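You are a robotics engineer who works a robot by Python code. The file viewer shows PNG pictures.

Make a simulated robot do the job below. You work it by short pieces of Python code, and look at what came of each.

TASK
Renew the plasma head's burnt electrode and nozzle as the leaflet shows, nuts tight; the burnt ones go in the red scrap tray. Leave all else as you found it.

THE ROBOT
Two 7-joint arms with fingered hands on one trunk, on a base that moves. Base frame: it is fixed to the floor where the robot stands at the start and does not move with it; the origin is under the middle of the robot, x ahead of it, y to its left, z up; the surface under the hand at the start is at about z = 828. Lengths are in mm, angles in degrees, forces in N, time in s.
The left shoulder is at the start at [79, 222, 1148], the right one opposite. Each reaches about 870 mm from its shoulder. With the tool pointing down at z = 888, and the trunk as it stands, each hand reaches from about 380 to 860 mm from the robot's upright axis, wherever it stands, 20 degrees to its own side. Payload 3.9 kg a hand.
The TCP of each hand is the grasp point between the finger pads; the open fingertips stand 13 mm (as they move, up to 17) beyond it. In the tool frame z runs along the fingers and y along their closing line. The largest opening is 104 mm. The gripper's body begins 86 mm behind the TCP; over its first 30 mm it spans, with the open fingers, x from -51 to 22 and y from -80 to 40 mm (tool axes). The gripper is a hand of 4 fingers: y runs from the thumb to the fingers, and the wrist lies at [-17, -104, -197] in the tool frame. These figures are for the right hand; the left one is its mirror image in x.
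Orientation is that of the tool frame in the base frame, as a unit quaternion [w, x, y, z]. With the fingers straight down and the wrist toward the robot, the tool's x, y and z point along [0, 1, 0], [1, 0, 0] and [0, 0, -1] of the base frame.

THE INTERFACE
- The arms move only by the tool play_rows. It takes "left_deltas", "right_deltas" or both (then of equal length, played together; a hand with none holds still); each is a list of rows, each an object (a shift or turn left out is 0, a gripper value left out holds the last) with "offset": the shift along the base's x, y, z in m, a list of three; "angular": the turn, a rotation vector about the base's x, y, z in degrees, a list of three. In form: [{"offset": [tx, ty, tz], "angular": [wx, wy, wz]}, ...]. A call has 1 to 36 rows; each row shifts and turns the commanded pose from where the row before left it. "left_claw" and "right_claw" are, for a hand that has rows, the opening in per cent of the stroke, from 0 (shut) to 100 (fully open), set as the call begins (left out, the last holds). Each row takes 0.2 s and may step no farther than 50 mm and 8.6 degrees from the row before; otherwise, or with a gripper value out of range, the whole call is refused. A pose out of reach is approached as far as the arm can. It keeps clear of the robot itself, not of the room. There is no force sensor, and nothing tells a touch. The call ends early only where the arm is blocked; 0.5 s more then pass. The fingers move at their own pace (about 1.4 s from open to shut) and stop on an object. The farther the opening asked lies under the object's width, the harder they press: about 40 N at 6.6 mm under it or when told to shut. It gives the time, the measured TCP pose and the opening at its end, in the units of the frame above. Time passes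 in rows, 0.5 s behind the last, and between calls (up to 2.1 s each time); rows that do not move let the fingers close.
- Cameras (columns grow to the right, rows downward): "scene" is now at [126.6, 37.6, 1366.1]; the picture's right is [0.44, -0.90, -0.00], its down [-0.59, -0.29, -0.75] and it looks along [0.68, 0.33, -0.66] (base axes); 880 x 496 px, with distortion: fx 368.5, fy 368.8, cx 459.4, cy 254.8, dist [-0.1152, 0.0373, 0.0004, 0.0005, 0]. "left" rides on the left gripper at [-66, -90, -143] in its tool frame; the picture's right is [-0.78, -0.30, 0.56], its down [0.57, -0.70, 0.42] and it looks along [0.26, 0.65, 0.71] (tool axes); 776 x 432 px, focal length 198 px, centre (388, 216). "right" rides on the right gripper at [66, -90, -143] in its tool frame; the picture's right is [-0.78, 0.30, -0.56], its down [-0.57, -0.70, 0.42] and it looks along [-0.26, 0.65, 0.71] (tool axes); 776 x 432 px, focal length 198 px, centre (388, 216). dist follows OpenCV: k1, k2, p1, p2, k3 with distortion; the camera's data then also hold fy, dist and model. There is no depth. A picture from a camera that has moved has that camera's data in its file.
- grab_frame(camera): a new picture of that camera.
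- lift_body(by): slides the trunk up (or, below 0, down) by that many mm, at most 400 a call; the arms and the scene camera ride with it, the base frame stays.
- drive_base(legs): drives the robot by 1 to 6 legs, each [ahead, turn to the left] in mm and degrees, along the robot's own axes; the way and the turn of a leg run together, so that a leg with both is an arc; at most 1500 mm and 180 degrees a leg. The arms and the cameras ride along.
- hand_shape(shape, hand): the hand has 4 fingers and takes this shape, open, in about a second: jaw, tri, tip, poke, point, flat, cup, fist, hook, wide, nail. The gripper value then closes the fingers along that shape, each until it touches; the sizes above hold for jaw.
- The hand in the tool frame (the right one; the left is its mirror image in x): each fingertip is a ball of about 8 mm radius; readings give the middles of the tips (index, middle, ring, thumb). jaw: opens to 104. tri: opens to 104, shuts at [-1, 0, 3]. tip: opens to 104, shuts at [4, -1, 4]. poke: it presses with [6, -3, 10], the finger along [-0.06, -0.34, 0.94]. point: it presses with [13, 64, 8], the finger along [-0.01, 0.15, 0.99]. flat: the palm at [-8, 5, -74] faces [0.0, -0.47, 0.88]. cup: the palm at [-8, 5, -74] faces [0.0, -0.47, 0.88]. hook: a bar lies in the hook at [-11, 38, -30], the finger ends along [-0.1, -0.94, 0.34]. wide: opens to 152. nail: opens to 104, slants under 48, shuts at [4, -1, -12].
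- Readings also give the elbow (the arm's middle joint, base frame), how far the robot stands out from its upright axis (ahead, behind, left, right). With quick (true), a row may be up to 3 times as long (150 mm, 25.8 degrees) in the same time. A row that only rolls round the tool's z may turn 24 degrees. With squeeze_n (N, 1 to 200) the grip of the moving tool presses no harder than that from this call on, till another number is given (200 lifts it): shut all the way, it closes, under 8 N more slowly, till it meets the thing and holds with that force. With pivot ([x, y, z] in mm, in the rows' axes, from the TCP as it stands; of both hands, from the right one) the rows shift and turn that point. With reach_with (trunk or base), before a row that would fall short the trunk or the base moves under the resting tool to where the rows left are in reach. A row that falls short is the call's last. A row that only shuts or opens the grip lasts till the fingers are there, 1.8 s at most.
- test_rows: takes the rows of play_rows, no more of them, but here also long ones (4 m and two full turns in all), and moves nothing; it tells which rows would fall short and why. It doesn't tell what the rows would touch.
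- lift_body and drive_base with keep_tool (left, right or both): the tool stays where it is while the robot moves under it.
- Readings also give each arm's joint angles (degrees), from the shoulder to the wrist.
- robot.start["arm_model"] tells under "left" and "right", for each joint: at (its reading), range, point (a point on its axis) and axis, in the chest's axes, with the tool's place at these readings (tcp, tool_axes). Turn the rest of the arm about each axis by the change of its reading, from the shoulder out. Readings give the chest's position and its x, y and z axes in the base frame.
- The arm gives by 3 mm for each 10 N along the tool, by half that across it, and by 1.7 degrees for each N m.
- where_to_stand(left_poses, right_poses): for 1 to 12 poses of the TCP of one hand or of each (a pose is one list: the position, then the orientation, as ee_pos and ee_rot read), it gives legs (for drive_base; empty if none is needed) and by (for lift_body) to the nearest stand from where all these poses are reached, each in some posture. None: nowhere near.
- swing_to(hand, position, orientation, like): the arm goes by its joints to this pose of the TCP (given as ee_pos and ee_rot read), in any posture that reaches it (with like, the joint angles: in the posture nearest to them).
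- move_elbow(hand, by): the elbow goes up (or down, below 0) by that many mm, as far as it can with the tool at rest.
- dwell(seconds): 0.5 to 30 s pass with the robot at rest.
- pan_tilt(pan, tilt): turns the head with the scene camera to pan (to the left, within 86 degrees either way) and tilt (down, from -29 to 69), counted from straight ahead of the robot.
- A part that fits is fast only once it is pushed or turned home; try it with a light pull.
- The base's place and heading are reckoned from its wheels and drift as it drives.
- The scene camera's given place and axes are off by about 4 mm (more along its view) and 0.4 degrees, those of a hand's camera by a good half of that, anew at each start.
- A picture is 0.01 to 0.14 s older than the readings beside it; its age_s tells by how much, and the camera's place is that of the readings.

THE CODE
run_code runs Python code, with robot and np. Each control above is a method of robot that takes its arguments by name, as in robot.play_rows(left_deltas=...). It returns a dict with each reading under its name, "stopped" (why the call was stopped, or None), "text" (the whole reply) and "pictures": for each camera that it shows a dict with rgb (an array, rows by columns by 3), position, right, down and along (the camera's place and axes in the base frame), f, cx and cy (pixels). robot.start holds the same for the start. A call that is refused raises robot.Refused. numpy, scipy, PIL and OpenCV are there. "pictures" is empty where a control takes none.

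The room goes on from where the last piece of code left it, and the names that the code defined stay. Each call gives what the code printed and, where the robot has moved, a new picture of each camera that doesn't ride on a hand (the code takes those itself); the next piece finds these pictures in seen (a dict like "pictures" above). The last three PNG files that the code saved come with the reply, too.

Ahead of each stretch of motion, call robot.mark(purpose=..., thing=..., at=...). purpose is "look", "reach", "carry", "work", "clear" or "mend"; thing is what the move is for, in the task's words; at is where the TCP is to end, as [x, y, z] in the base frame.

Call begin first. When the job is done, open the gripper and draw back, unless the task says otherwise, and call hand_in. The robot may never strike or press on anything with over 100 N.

Request:
begin()

```text
The code runs in /workdir/runs/start0.
t: 0.0
left_ee_pos: [517.2, 275.2, 1036.4]
left_ee_rot: [0.0, 0.707, 0.707, 0.0]
left_grip_width: 103.5
left_shape: jaw
left_fingertips: [[-12.0, 58.5, 3.1], [10.7, 60.3, 4.1], [35.1, 60.2, 0.2], [0.3, -60.2, 1.1]]
left_joint angles: [26.2, 32.0, 2.2, 130.9, 31.9, -114.9, 26.3]
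left_elbow: [231.5, 365.9, 942.7]
right_ee_pos: [539.5, -278.3, 1036.4]
right_ee_rot: [0.001, 0.707, 0.707, 0.001]
right_grip_width: 103.7
right_shape: jaw
right_fingertips: [[12.6, 59.4, 3.3], [-11.6, 59.8, 3.6], [-35.0, 59.5, 0.3], [0.2, -60.2, 1.0]]
right_joint angles: [29.5, 27.6, 2.5, 125.6, 27.0, -114.7, 21.6]
right_elbow: [245.4, -340.7, 941.7]
trunk travel left (down, up): [-599.0, 341.0]
robot x, y, heading: [4.0, -0.5, 0.2]
stands out: [617.0, 235.0, 437.0, 412.0]
chest position: [-0.6, -0.9, 1146.9]
chest axes: [[1.0, 0.0, -0.0002], [0.0, 1.0, 0.0], [0.0002, 0.0, 1.0]]
head pan, tilt: [26.2, 41.2]
at 0 s; pictures: scene
```

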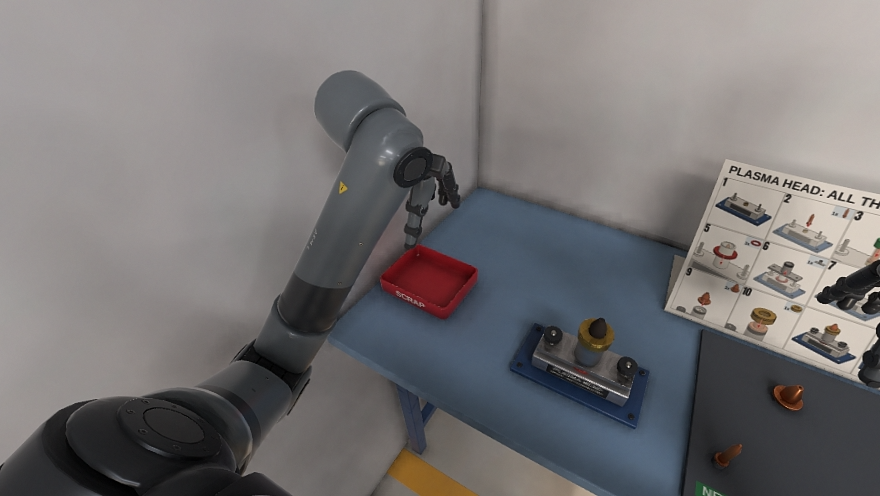

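```python
from PIL import Image
import cv2, json
print(robot.start.keys())
print(robot.start['arm_model'])
for k,v in robot.start['pictures'].items():
    print(k,{a:b for a,b in v.items() if a!='rgb'})
def save(p,name,scale=1,crop=None):
    im=Image.fromarray(p['rgb'])
    if crop: im=im.crop(crop)
    if scale!=1: im=im.resize((int(im.width*scale),int(im.height*scale)),Image.LANCZOS)
    im.save(name)
r=robot.grab_frame(camera='left'); print(r.keys()); L=r['pictures']['left']; save(L,'l.png',1.5)
r=robot.grab_frame(camera='right'); R=r['pictures']['right']; save(R,'r.png',1.5)
save(robot.start['pictures']['scene'],'s.png',3,(480,140,880,496))
```

```text
dict_keys(['stopped', 'text', 't', 'left_ee_pos', 'left_ee_rot', 'left_grip_width', 'left_shape', 'left_fingertips', 'left_joint angles', 'left_elbow', 'right_ee_pos', 'right_ee_rot', 'right_grip_width', 'right_shape', 'right_fingertips', 'right_joint angles', 'right_elbow', 'trunk travel left (down, up)', 'robot x, y, heading', 'stands out', 'chest position', 'chest axes', 'head pan, tilt', 'pictures', 'arm_model'])
{'left': {'at': [26.16, 32.02, 2.16, 130.9, 31.86, -114.92, 26.3], 'range': [[-66.0, 170.0], [-23.0, 147.0], [-147.0, 147.0], [2.0, 144.0], [-164.0, 164.0], [-115.0, 115.0], [-172.0, 172.0]], 'point': [[69.8, 153.5, 0.1], [78.9, 222.4, 2.1], [115.8, 265.9, -63.2], [228.7, 364.4, -202.6], [298.9, 329.9, -120.9], [412.4, 291.9, 86.9], [445.5, 291.9, 43.0]], 'axis': [[0.0, -0.9553, -0.2955], [0.8975, -0.1303, 0.4213], [-0.4263, -0.5009, 0.7532], [0.1467, -0.8599, -0.4889], [-0.3956, 0.402, -0.8258], [-0.3539, -0.8964, -0.2668], [-0.602, 0.0, 0.7985]], 'slides': [False, False, False, False, False, False, False], 'tcp': [516.8, 275.1, -109.6], 'tool_axes': [[0.0001, 1.0, 0.0001], [1.0, -0.0001, 0.0002], [0.0002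, 0.0001, -1.0]]}, 'right': {'at': [29.48, 27.64, 2.45, 125.58, 26.99, -114.71, 21.65], 'range': [[-66.0, 170.0], [-23.0, 147.0], [-147.0, 147.0], [2.0, 144.0], [-164.0, 164.0], [-115.0, 115.0], [-172.0, 172.0]], 'point': [[69.8, -153.6, 0.1], [79.9, -222.3, 2.6], [121.9, -259.3, -63.7], [245.7, -342.4, -203.8], [318.5, -314.3, -122.0], [434.6, -293.8, 86.8], [467.7, -293.8, 42.9]], 'axis': [[0.0, -0.9553, 0.2955], [-0.8705, -0.1454, -0.4702], [0.484, -0.4263, -0.7642], [-0.1265, -0.8982, 0.4209], [0.4226, 0.3351, 0.8421], [0.2946, -0.9295, 0.222], [0.602, 0.0, -0.7985]], 'slides': [False, False, False, False, False, False, False], 'tcp': [539.1, -277.0, -109.7], 'tool_axes': [[0.0, 1.0, 0.0], [1.0, 0.0, 0.0002], [0.0002, 0.0, -1.0]]}}
scene {'position': array([ 126.6,   37.6, 1366.1]), 'right': array([ 4.419e-01, -8.971e-01, -1.000e-04]), 'down': array([-0.5908, -0.291 , -0.7525]), 'along': array([ 0.675 ,  0.3325, -0.6586]), 'f': 368.5, 'cx': 459.4, 'cy': 254.8, 'fy': 368.8, 'dist': array([-0.1152,  0.0373,  0.0004,  0.0005,  0.    ]), 'model': 'radial', 'age_s': 0.03}
right {'position': array([ 449.7, -210.3, 1179.2]), 'right': array([ 0.2949, -0.7756,  0.5582]), 'down': array([-0.7015, -0.5722, -0.4246]), 'along': array([ 0.6487, -0.2663, -0.7129]), 'f': 198.5, 'cx': 388.0, 'cy': 216.0, 'age_s': 0.046}
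left {'position': array([ 427.8,  207.9, 1179.9]), 'right': array([-0.2975, -0.7754, -0.5571]), 'down': array([-0.7009,  0.5735, -0.4241]), 'along': array([ 0.6483,  0.2643, -0.7141]), 'f': 198.5, 'cx': 388.0, 'cy': 216.0, 'age_s': 0.042}
dict_keys(['stopped', 'text', 'taken', 'pictures'])
at 0 s; pictures: l.png, r.png, s.png
```

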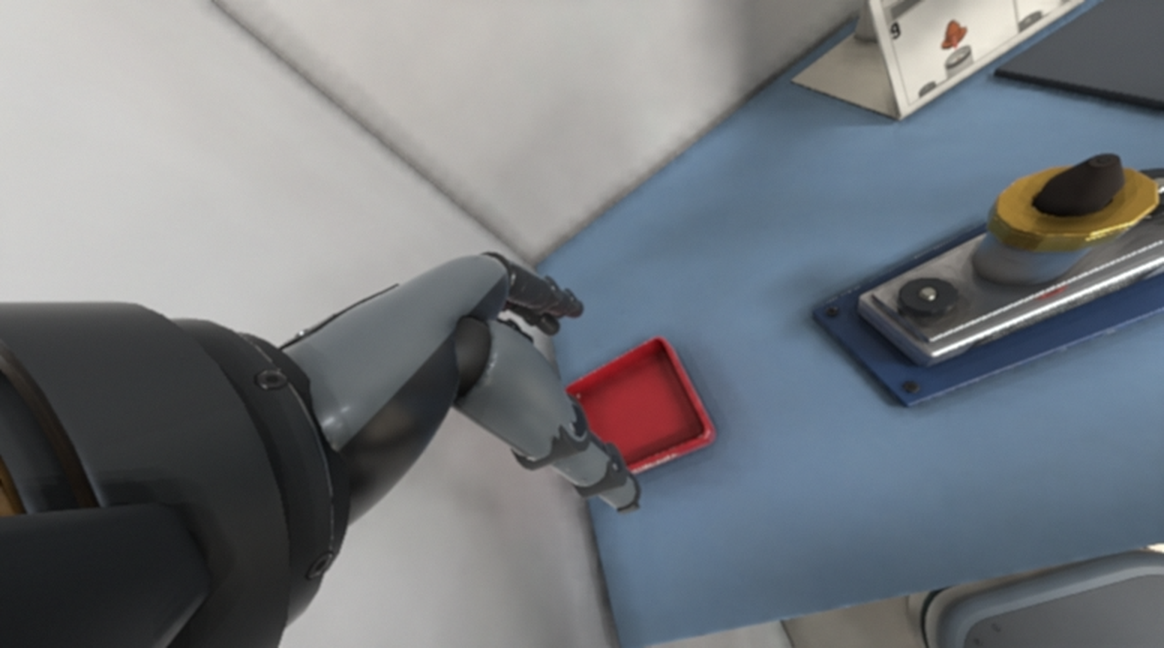

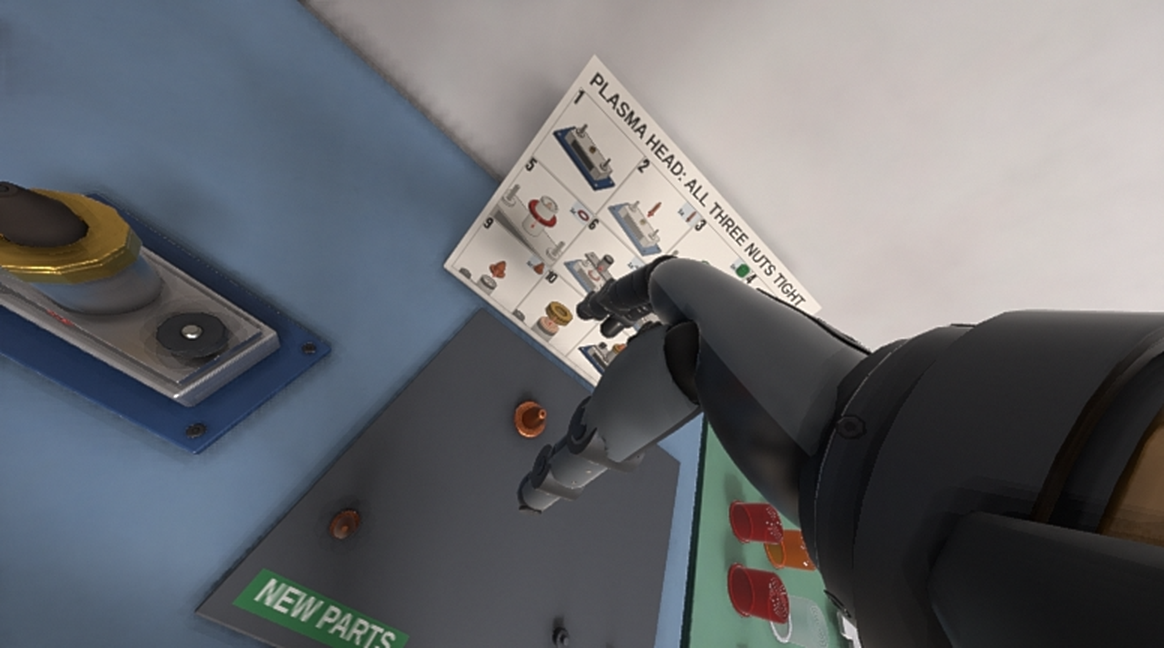

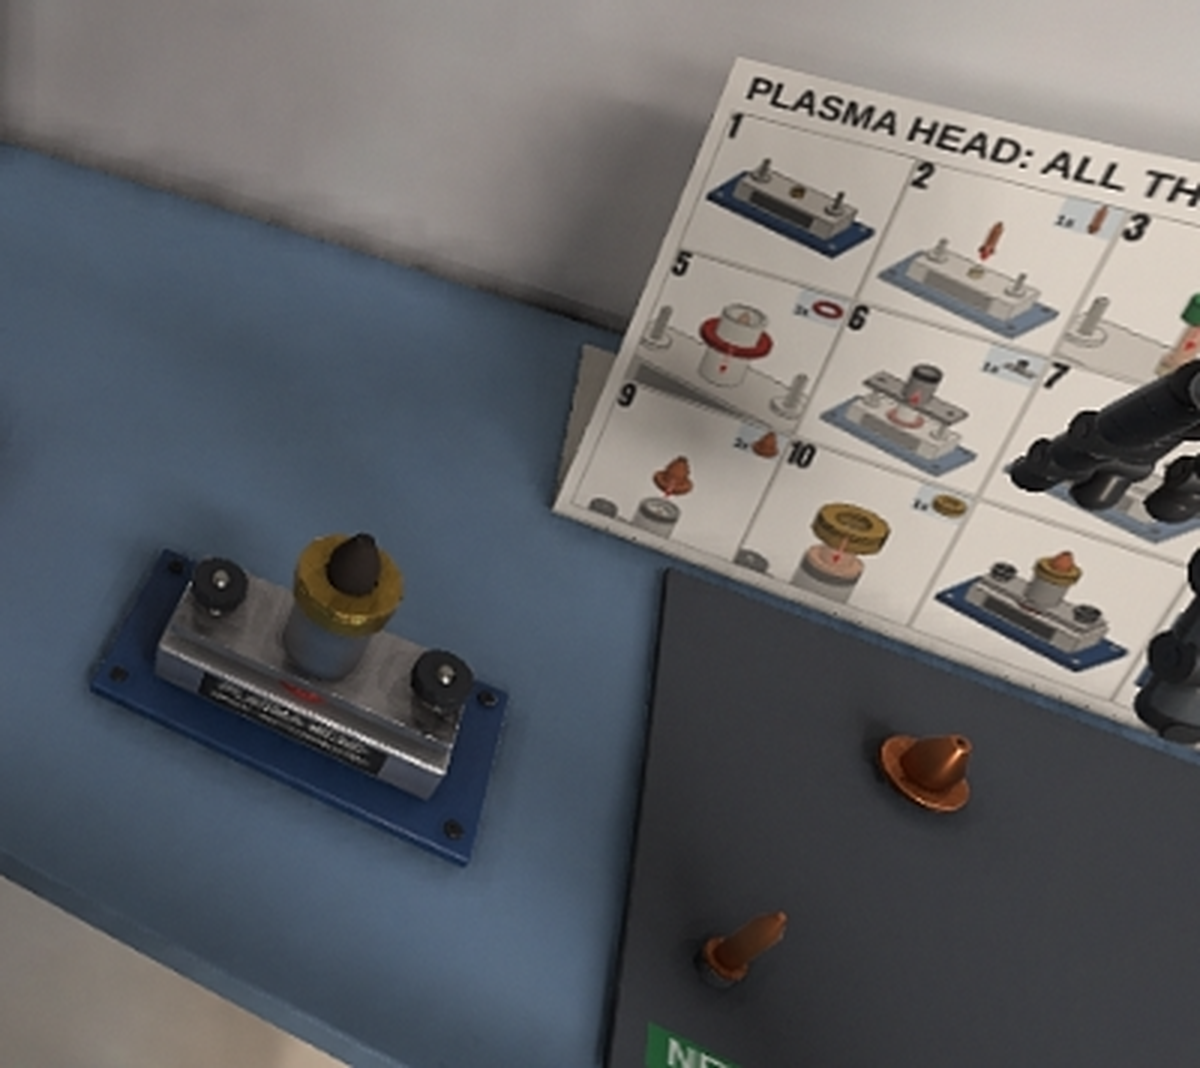

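```python
robot.mark(purpose="look",thing="leaflet",at=[539.5,-278.3,1036.4])
r=robot.pan_tilt(pan=-12,tilt=40)
print(r['text'])
S=r['pictures'].get('scene') or robot.grab_frame(camera='scene')['pictures']['scene']
S1=S
save(S,'s.png',2)
```

```text
t: 1.4
left_ee_pos: [517.2, 275.2, 1036.4]
left_ee_rot: [0.0, 0.707, 0.707, 0.0]
left_grip_width: 103.5
left_shape: jaw
left_fingertips: [[-12.0, 58.5, 3.1], [10.7, 60.3, 4.1], [35.1, 60.2, 0.2], [0.3, -60.2, 1.1]]
left_joint angles: [26.2, 32.0, 2.2, 130.9, 31.9, -114.9, 26.3]
left_elbow: [231.5, 365.9, 942.7]
right_ee_pos: [539.5, -278.3, 1036.4]
right_ee_rot: [0.001, 0.707, 0.707, 0.001]
right_grip_width: 103.7
right_shape: jaw
right_fingertips: [[12.6, 59.4, 3.3], [-11.6, 59.8, 3.6], [-35.0, 59.5, 0.3], [0.2, -60.2, 1.0]]
right_joint angles: [29.5, 27.6, 2.5, 125.6, 27.0, -114.7, 21.6]
right_elbow: [245.4, -340.7, 941.7]
trunk travel left (down, up): [-599.0, 341.0]
robot x, y, heading: [4.0, -0.5, 0.2]
stands out: [617.0, 235.0, 437.0, 412.0]
chest position: [-0.6, -0.9, 1146.9]
chest axes: [[1.0, 0.0, -0.0002], [0.0, 1.0, 0.0], [0.0002, 0.0, 1.0]]
head pan, tilt: [-11.9, 39.9]
at 1 s; pictures: scene, s.png
```

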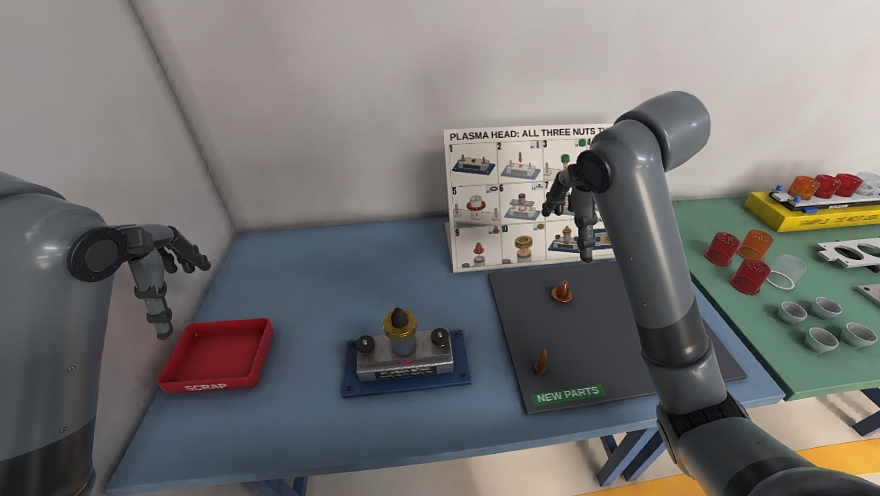

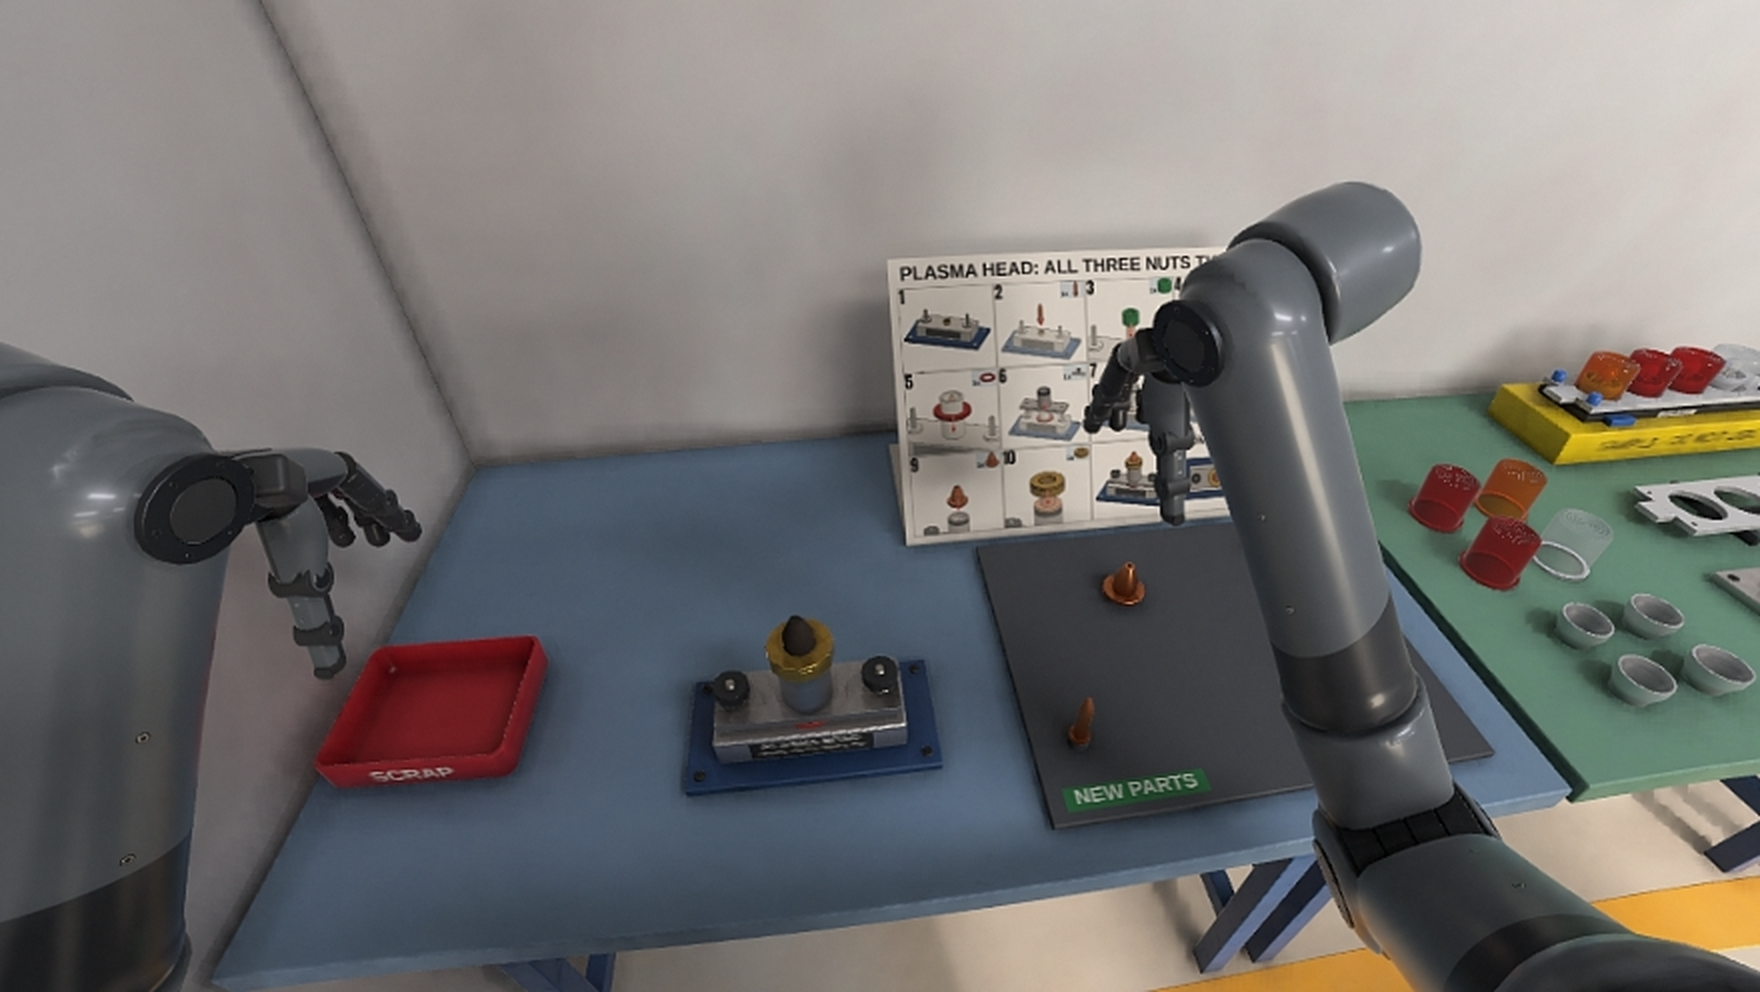

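```python
from scipy.spatial.transform import Rotation as Rot
np.set_printoptions(precision=2,suppress=True)
def ray(p,u,v):
    fx=p['f']; fy=p.get('fy',fx)
    if 'dist' in p:
        K=np.array([[fx,0,p['cx']],[0,fy,p['cy']],[0,0,1]])
        x,y=cv2.undistortPointsIter(np.array([[[u,v]]],float),K,np.array(p['dist']),None,None,(3,50,1e-9))[0,0]
    else: x,y=(u-p['cx'])/fx,(v-p['cy'])/fy
    d=x*np.array(p['right'])+y*np.array(p['down'])+np.array(p['along'])
    return np.array(p['position'],float),d/np.linalg.norm(d)
def onz(p,u,v,z):
    o,d=ray(p,u,v); return o+d*(z-o[2])/d[2]
def proj(p,P):
    P=np.atleast_2d(np.array(P,float))-np.array(p['position'])
    c=np.stack([P@p['right'],P@p['down'],P@p['along']],1)
    x=c[:,0]/c[:,2]; y=c[:,1]/c[:,2]
    if 'dist' in p:
        k1,k2,p1,p2,k3=p['dist']; r2=x*x+y*y; rad=1+k1*r2+k2*r2**2+k3*r2**3
        x,y=x*rad+2*p1*x*y+p2*(r2+2*x*x), y*rad+p1*(r2+2*y*y)+2*p2*x*y
    return np.stack([x*p['f']+p['cx'],y*p.get('fy',p['f'])+p['cy']],1)
def tri(obs):
    A=np.zeros((3,3));b=np.zeros(3)
    rs=[ray(*o) for o in obs]
    for o,d in rs:
        M=np.eye(3)-np.outer(d,d);A+=M;b+=M@o
    X=np.linalg.solve(A,b)
    return X,[round(float(np.linalg.norm(np.cross(X-o,d))),1) for o,d in rs]
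S0=robot.start['pictures']['scene']; L0=L; R0=R
print({a:b for a,b in S1.items() if a!='rgb'})
def zoom(p,box,name,scale=6,grid=10):
    from PIL import ImageDraw
    x0,y0,x1,y1=box
    im=Image.fromarray(p['rgb']).crop(box).resize(((x1-x0)*scale,(y1-y0)*scale),Image.BICUBIC)
    d=ImageDraw.Draw(im)
    if grid:
        for x in range((x0//grid+1)*grid,x1,grid):
            X=(x-x0+0.5)*scale; d.line([X,0,X,8],fill='yellow'); d.text((X+2,8),str(x),fill='yellow')
        for y in range((y0//grid+1)*grid,y1,grid):
            Y=(y-y0+0.5)*scale; d.line([0,Y,8,Y],fill='yellow'); d.text((10,Y-4),str(y),fill='yellow')
    if name: im.save(name)
    return im
zoom(S1,(330,295,480,405),'a.png',8)
zoom(L0,(530,90,776,280),'b.png',5)
zoom(R0,(0,110,230,310),'c.png',5)
for n,(u,v) in dict(tableFL=(107,489),tableBL=(236,232),tableFR=(785,397),matFL=(527,413),matBL=(489,274),matFR=(746,377),trayFL=(166,393),trayFR=(255,387),leafL=(453,272),noz=(562,296),el=(540,370),bFL=(343,397),bFR=(471,383)).items():
    print(n,onz(S1,u,v,828))
```

```text
{'position': array([ 134.4,  -17.7, 1367.9]), 'right': array([-0.21, -0.98,  0.  ]), 'down': array([-0.63,  0.13, -0.77]), 'along': array([ 0.75, -0.16, -0.64]), 'f': 368.5, 'cx': 459.4, 'cy': 254.8, 'fy': 368.8, 'dist': array([-0.12,  0.04,  0.  ,  0.  ,  0.  ]), 'model': 'radial', 'age_s': 0.038}
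tableFL [376.97 424.28 828.  ]
tableBL [973.27 394.7  828.  ]
tableFR [ 296.66 -601.73  828.  ]
matFL [ 374.5  -174.03  828.  ]
matBL [ 689.08 -199.34  828.  ]
matFR [ 344.06 -565.13  828.  ]
trayFL [515.99 400.66 828.  ]
trayFR [502.09 250.29 828.  ]
leafL [ 711.25 -124.84  828.  ]
noz [ 594.81 -327.38  828.  ]
el [ 442.27 -220.88  828.  ]
bFL [458.42 103.7  828.  ]
bFR [ 443.4  -101.93  828.  ]
at 1 s; pictures: a.png, b.png, c.png
```

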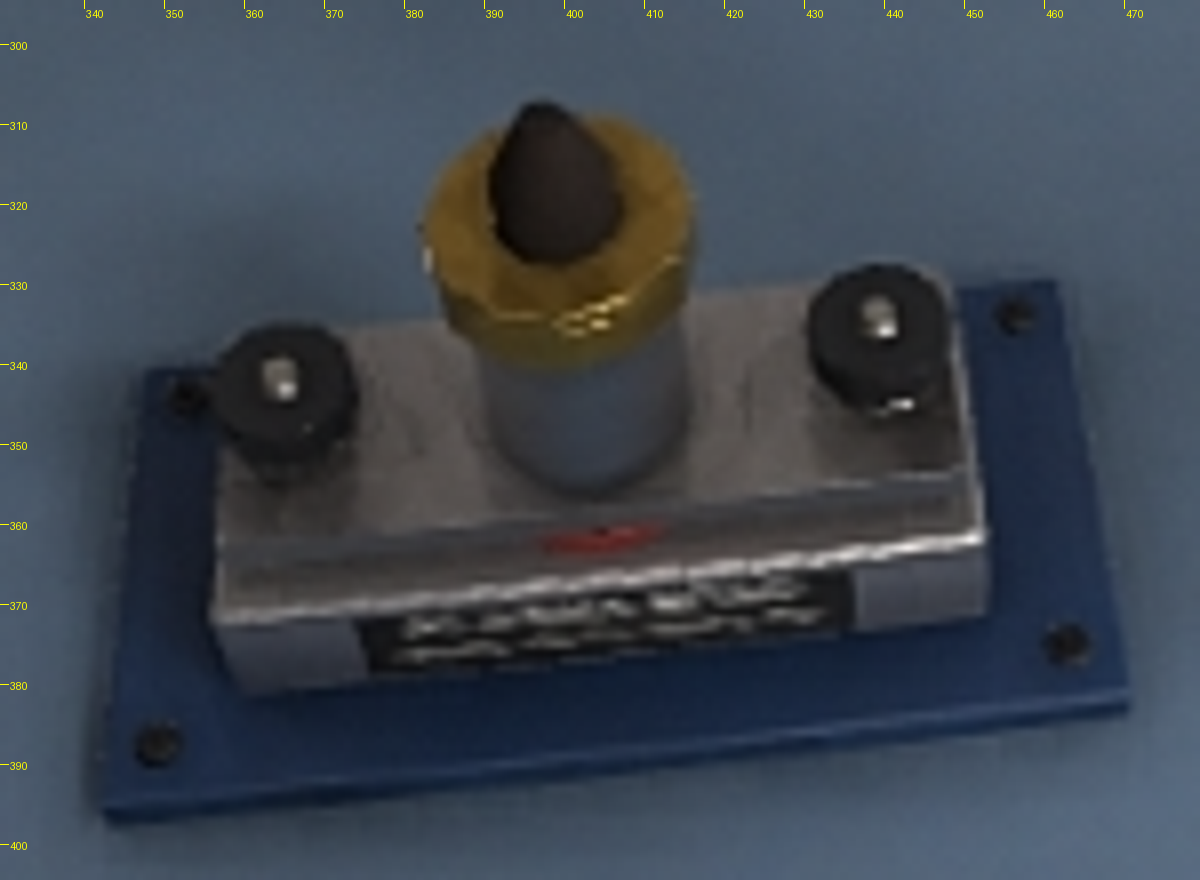

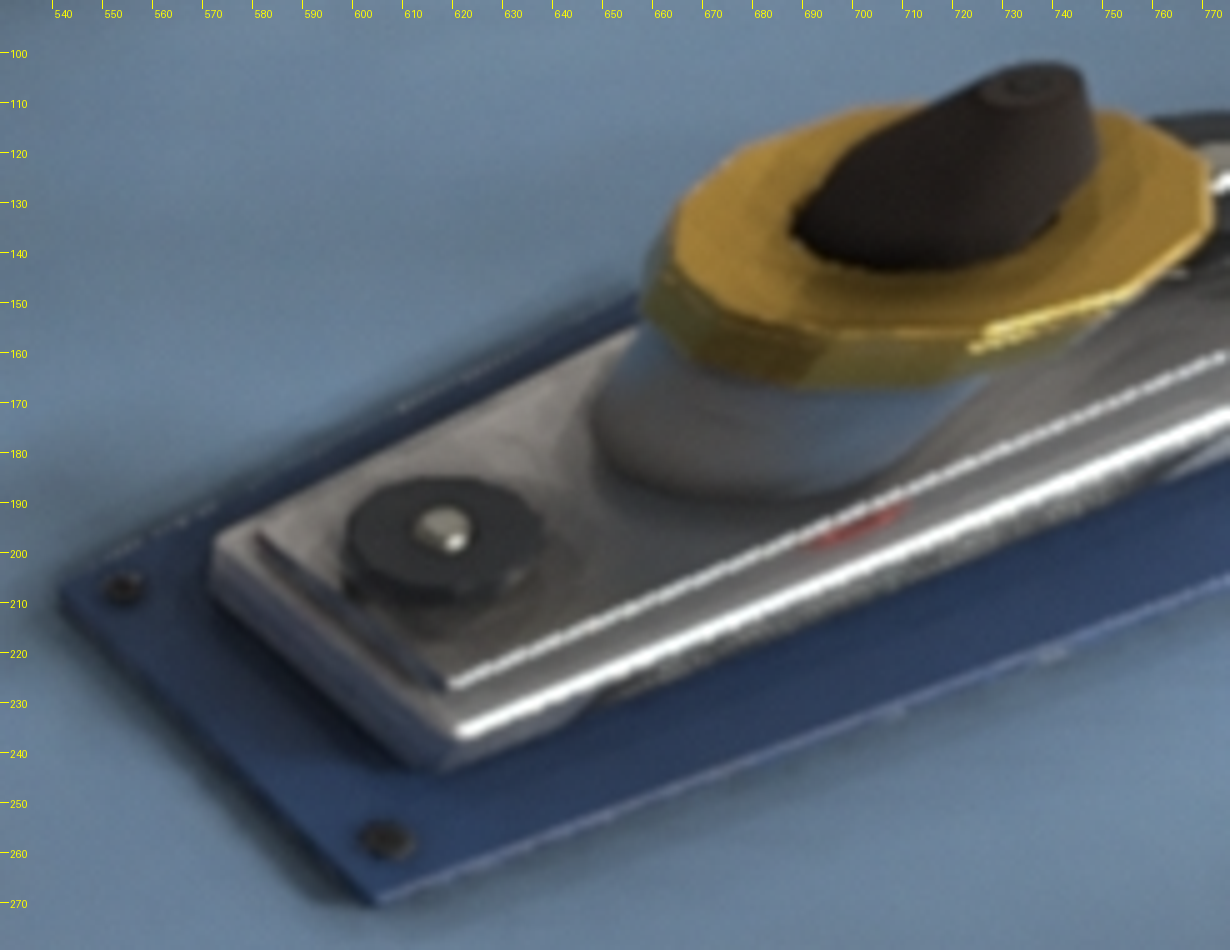

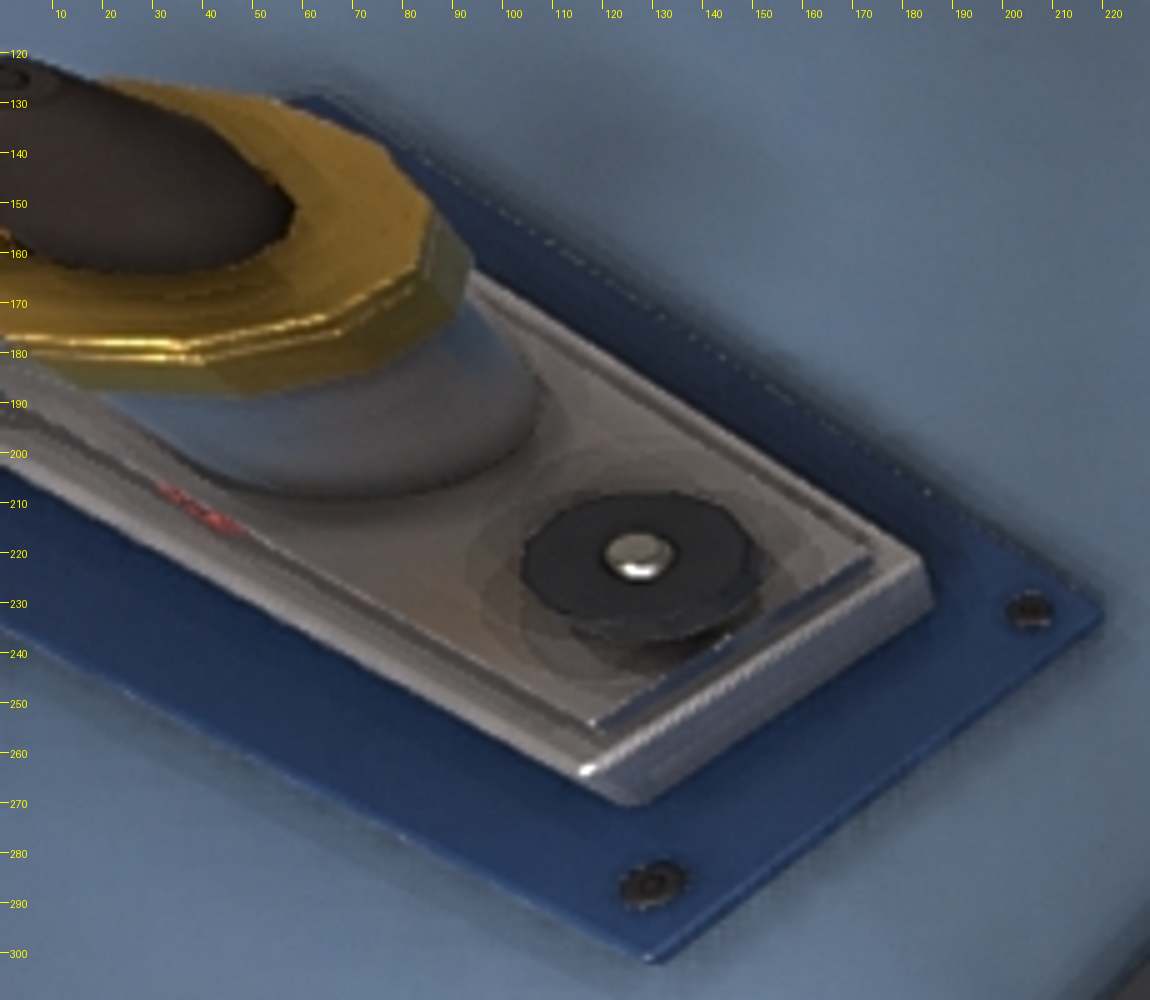

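```python
zoom(S0,(505,305,660,435),'a.png',7)
zoom(S1,(440,120,620,280),'b.png',7,0)
print('tip',tri([(S1,397.3,308.5),(L0,734,107),(R0,1,125)]))
print('studL',tri([(S1,364.4,341),(L0,618,194.5)]))
print('studR',tri([(S1,439,333.5),(R0,127,219.5)]))
print('scrFL',tri([(S1,349,387.7),(L0,606.5,257.3)]))
print('scrBL',tri([(S1,352.7,344),(L0,554,207)]))
print('scrFR',tri([(S1,462.7,375),(R0,130,286)]))
print('scrBR',tri([(S1,456.3,334),(R0,205.5,231)]))
print('flangeFL',tri([(S1,357,362.5),(L0,619.5,226)]))
print('flangeFR',tri([(S1,449.7,353.5),(R0,118,254)]))
print('blockFL',tri([(S1,356.5,371.3),(L0,621.5,236)]))
print('blockFR',tri([(S1,452,362),(R0,116.5,263.7)]))
zoom(R0,(290,30,560,270),'c.png',5,0)
```

```text
tip (array([505.23,  -3.6 , 961.19]), [2.1, 0.3, 2.2])
studL (array([510.27,  56.72, 894.9 ]), [0.2, 0.2])
studR (array([499.91, -62.95, 894.67]), [2.2, 2.2])
scrFL (array([470.48,  92.99, 833.16]), [0.3, 0.3])
scrBL (array([555.39,  86.51, 835.55]), [0.4, 0.4])
scrFR (array([454.67, -92.06, 835.83]), [1.8, 1.8])
scrBR (array([539.75, -98.51, 834.67]), [1.6, 1.6])
flangeFL (array([486.86,  72.6 , 873.84]), [0.4, 0.4])
flangeFR (array([473.38, -75.02, 874.05]), [2.2, 2.2])
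blockFL (array([478.92,  75.36, 862.59]), [0.1, 0.1])
blockFR (array([466.14, -76.62, 861.18]), [1.5, 1.5])
at 1 s; pictures: a.png, b.png, c.png
```

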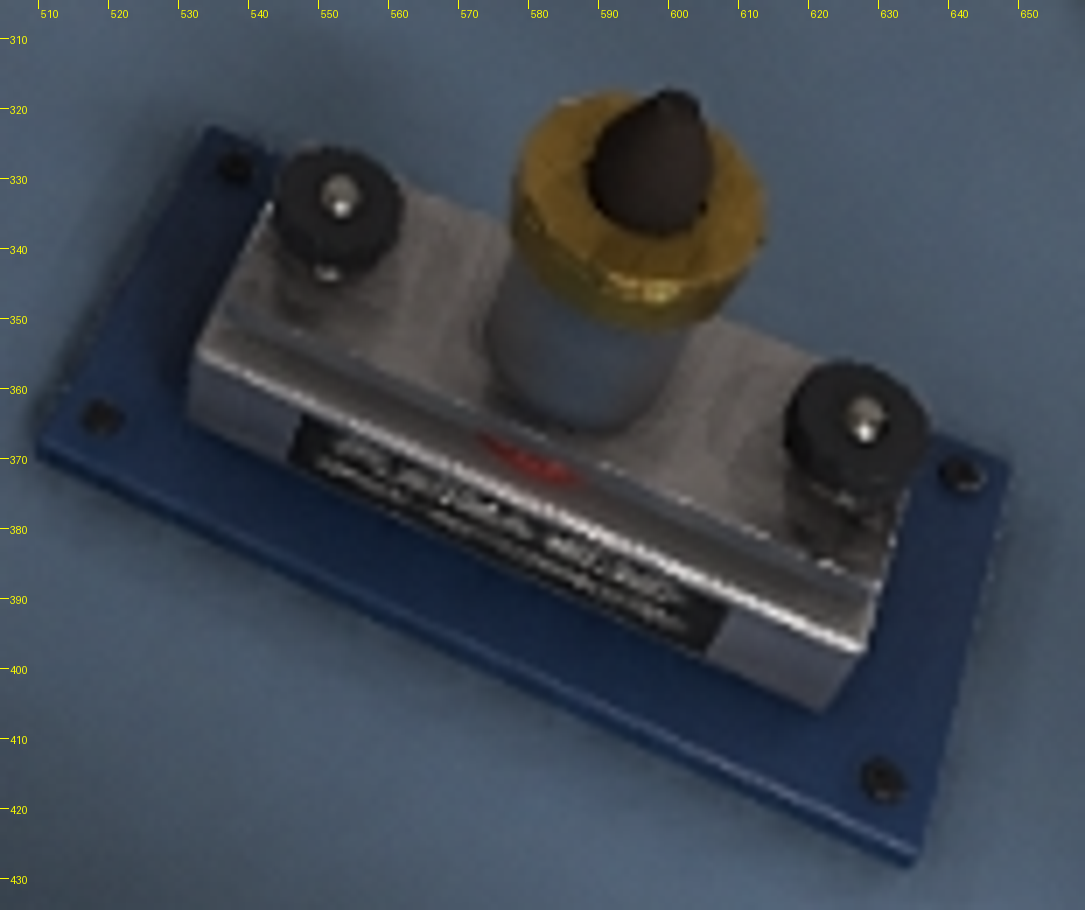

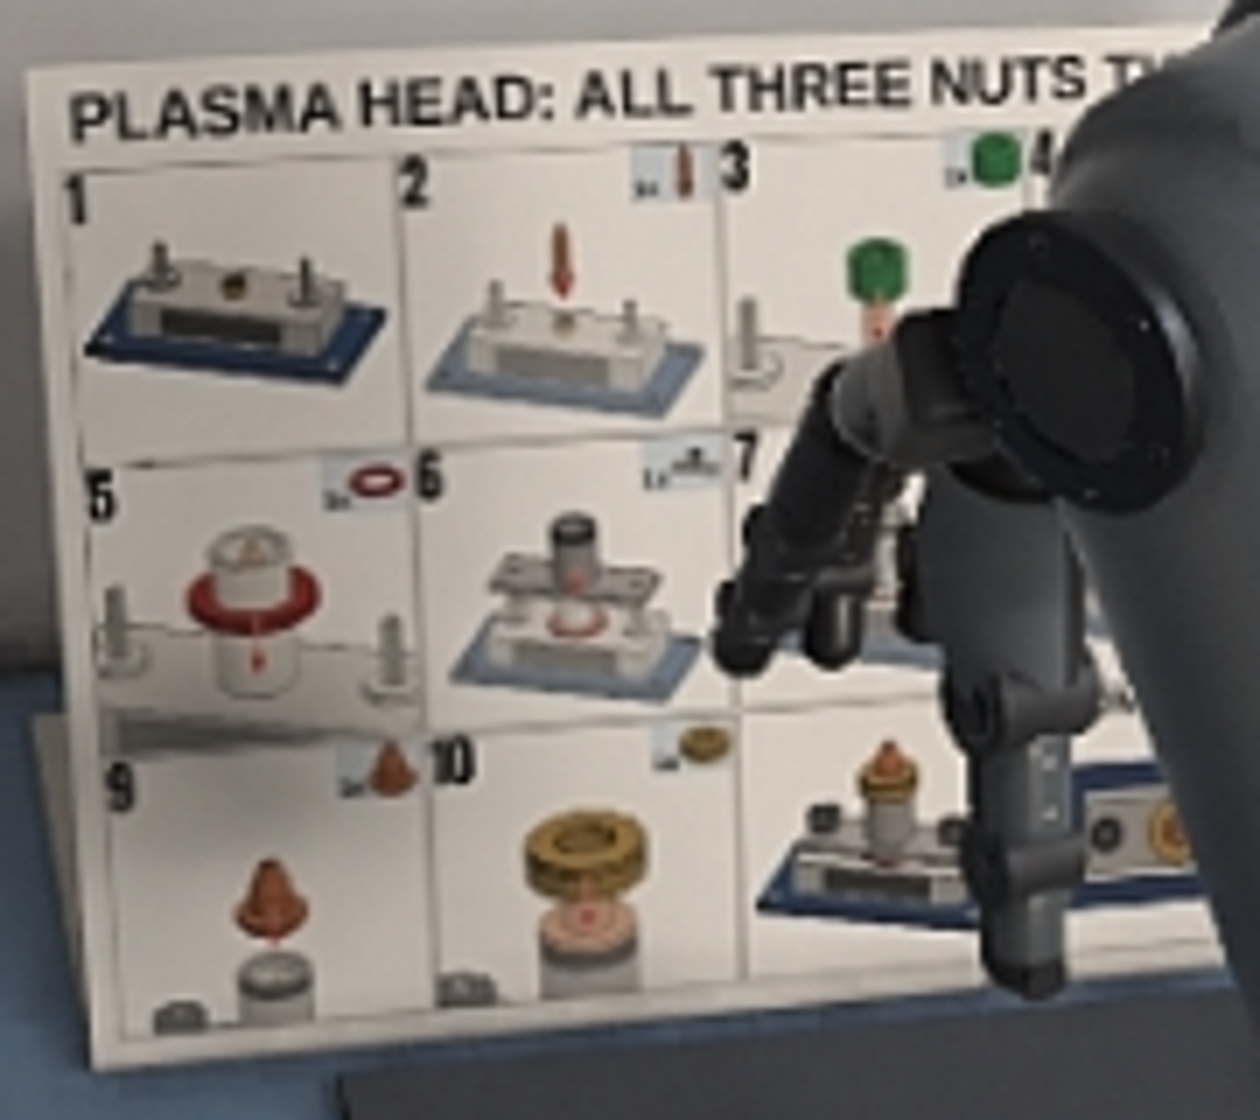

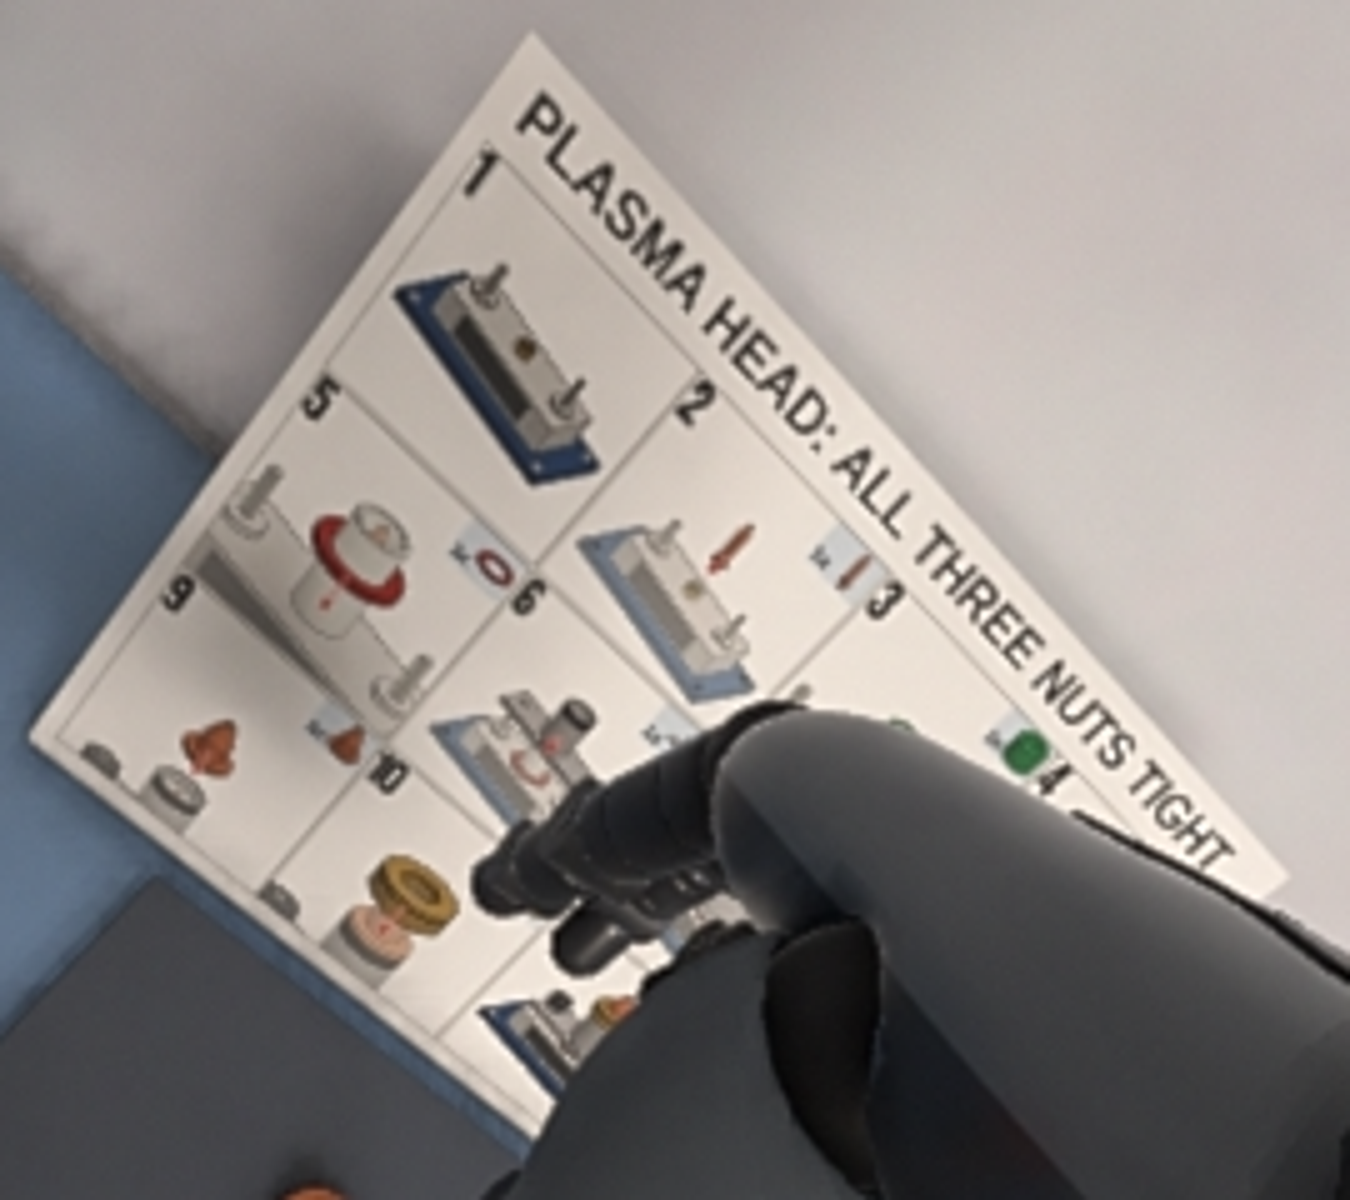

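```python
from scipy.optimize import least_squares
AM=robot.start['arm_model']
def fk(hand,q,chest=(-0.6,-0.9,1146.9),pts=False):
    m=AM[hand]; Rm=np.eye(3); t=np.zeros(3); P=[]
    for i in range(7):
        p=np.array(m['point'][i]); a=np.array(m['axis'][i]); a=a/np.linalg.norm(a)
        P.append(Rm@p+t+chest)
        Ri=Rot.from_rotvec(a*np.radians(q[i]-m['at'][i])).as_matrix()
        t=Rm@(p-Ri@p)+t; Rm=Rm@Ri
    pos=Rm@np.array(m['tcp'])+t+chest; Rt=Rm@np.array(m['tool_axes']).T
    return (pos,Rt,np.array(P)) if pts else (pos,Rt)
R_down=np.array([[0,1,0],[1,0,0],[0,0,-1.]]).T
def Ryaw(a): return Rot.from_euler('z',a,degrees=True).as_matrix()@R_down
def quat(Rm):
    x,y,z,w=Rot.from_matrix(Rm).as_quat(); return [float(w),float(x),float(y),float(z)]
def q2R(q): return Rot.from_quat([q[1],q[2],q[3],q[0]]).as_matrix()
def ik(hand,pos,Rt,q0,chest=(-0.6,-0.9,1146.9)):
    rg=np.array(AM[hand]['range'])
    q0=np.clip(q0,rg[:,0]+.01,rg[:,1]-.01)
    def f(q):
        p,Rm=fk(hand,q,chest)
        return np.r_[p-pos,Rot.from_matrix(Rm@Rt.T).as_rotvec()*300,(q-q0)*0.003]
    s=least_squares(f,q0,bounds=(rg[:,0],rg[:,1]),max_nfev=60)
    return s.x,np.linalg.norm(s.fun[:6])
import time
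t0=time.time()
for dz in (0,120):
  for z in (930,):
    ch=(-0.6,-0.9,1146.9+dz)
    print('dz',dz,'z',z)
    for sg in (1,-1):
        q=np.array(AM['right']['at'])
        for a in range(0,221,20):
            q,e=ik('right',np.array([505,-3,z]),Ryaw(sg*a),q,ch)
            print(sg*a,q.round(0),round(e,1),fk('right',q,ch,True)[2][3].round(0))
            if e>5: break
print(time.time()-t0)
```

```text
dz 0 z 930
0 [  37.   21.  -47.  121.   11. -107.   62.] 0.0 [ 272. -285.  941.]
20 [ 35.  26. -43. 124.  22. -96.  45.] 0.0 [ 265. -313.  944.]
40 [ 34.  30. -38. 125.  36. -88.  26.] 0.0 [ 262. -331.  950.]
60 [ 36.  31. -34. 121.  52. -85.   5.] 0.0 [ 267. -338.  959.]
80 [ 39.  30. -31. 115.  67. -87. -16.] 0.0 [ 281. -332.  970.]
100 [ 44.  28. -30. 107.  79. -93. -36.] 0.0 [ 300. -318.  983.]
120 [  50.   26.  -31.   97.   89. -100.  -54.] 0.0 [ 321. -301. 1004.]
140 [  57.   25.  -35.   88.   96. -108.  -71.] 0.0 [ 341. -281. 1029.]
160 [  64.   23.  -41.   81.  101. -115.  -88.] 0.0 [ 357. -260. 1057.]
180 [  76.   25.  -57.   75.  111. -115. -108.] 0.0 [ 374. -248. 1112.]
200 [  86.   24.  -72.   73.  116. -115. -128.] 0.0 [ 380. -227. 1156.]
220 [  92.   23.  -81.   76.  116. -115. -146.] 0.0 [ 380. -211. 1183.]
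0 [  37.   21.  -47.  121.   11. -107.   62.] 0.0 [ 272. -285.  941.]
-20 [  51.   28.  -59.  119.   23. -115.   94.] 0.0 [ 320. -299. 1001.]
-40 [  73.   34.  -74.  117.   51. -115.  129.] 0.0 [ 364. -296. 1107.]
-60 [  85.   32.  -81.  110.   70. -115.  152.] 0.0 [ 376. -266. 1160.]
-80 [  92.   28.  -84.  101.   86. -115.  169.] 0.0 [ 379. -239. 1186.]
-100 [ 125.   16. -117.   88.  129.  -89.  172.] 0.0 [ 331. -137. 1314.]
-120 [ 132.    3. -133.   74.  157.  -88.  172.] 0.0 [ 304.  -78. 1314.]
-140 [ 124.    3. -137.   60.  164.  -97.  172.] 56.5 [ 327.  -87. 1279.]
dz 120 z 930
0 [ 22.  18. -51. 112.  -3. -90.  60.] 0.0 [ 204. -283. 1014.]
20 [ 23.  25. -50. 116.  10. -80.  43.] 0.0 [ 207. -318. 1026.]
40 [ 25.  31. -47. 117.  26. -71.  24.] 0.0 [ 217. -344. 1044.]
60 [ 29.  35. -45. 114.  46. -67.   2.] 0.0 [ 234. -357. 1063.]
80 [ 34.  35. -44. 109.  64. -69. -22.] 0.0 [ 256. -355. 1080.]
100 [ 40.  33. -44. 101.  78. -76. -45.] 0.0 [ 281. -341. 1095.]
120 [ 47.  30. -46.  91.  89. -85. -65.] 0.0 [ 308. -319. 1114.]
140 [ 54.  27. -50.  82.  95. -94. -83.] 0.0 [ 331. -291. 1135.]
160 [  60.   22.  -55.   73.   97. -102. -100.] 0.0 [ 348. -259. 1154.]
180 [  65.   18.  -60.   67.   97. -110. -117.] 0.0 [ 357. -229. 1169.]
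200 [  69.   14.  -66.   66.   94. -115. -134.] 0.0 [ 361. -208. 1179.]
220 [  74.   14.  -75.   68.   93. -115. -149.] 0.0 [ 367. -199. 1198.]
0 [ 22.  18. -51. 112.  -3. -90.  60.] 0.0 [ 204. -283. 1014.]
-20 [  23.   11.  -52.  105.  -12. -101.   74.] 0.0 [ 206. -244. 1009.]
-40 [  24.    2.  -49.   96.  -19. -111.   87.] 0.0 [ 207. -200. 1010.]
-60 [  22.  -13.  -39.   84.  -35. -115.   94.] 0.0 [ 188. -130. 1016.]
-80 [  22.  -23.  -28.   74.  -44. -115.  106.] 20.8 [ 182.  -90. 1033.]
5.769241809844971
at 1 s; pictures: none, as the robot has not moved
```

```python
from PIL import ImageDraw
def circ(c,r,z,n=48,ph=0):
    t=np.linspace(0,2*np.pi,n+1)+np.radians(ph)
    return np.stack([c[0]+r*np.cos(t),c[1]+r*np.sin(t),np.full(n+1,float(z))],1)
def over(p,box,curves,name,scale=6,grid=10,pts=()):
    im=zoom(p,box,None,scale,grid); d=ImageDraw.Draw(im)
    cols=['lime','cyan','magenta','red','white','orange']
    for i,c in enumerate(curves):
        uv=(proj(p,c)-np.array(box[:2])+0.5)*scale
        d.line([tuple(x) for x in uv],fill=cols[i%6],width=1)
    for P in pts:
        u,v=(proj(p,P)[0]-np.array(box[:2])+0.5)*scale
        d.line([u-5,v,u+5,v],fill='lime'); d.line([u,v-5,u,v+5],fill='lime')
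    if name: im.save(name)
    return im
C=np.array([505.1,-3.2])
cv=[circ(C,24,934),circ(C,24,921),circ(C,19,874),circ(C,12,934),circ((510.3,56.7),14,890),circ((499.9,-63),14,890),circ((510.3,56.7),14,880),circ((499.9,-63),14,880)]
over(S1,(330,295,480,405),cv,'a.png',8)
over(L0,(530,90,776,280),cv,'b.png',5)
over(R0,(0,110,230,310),cv,'c.png',5)
```

```text
at 1 s; pictures: a.png, b.png, c.png
```

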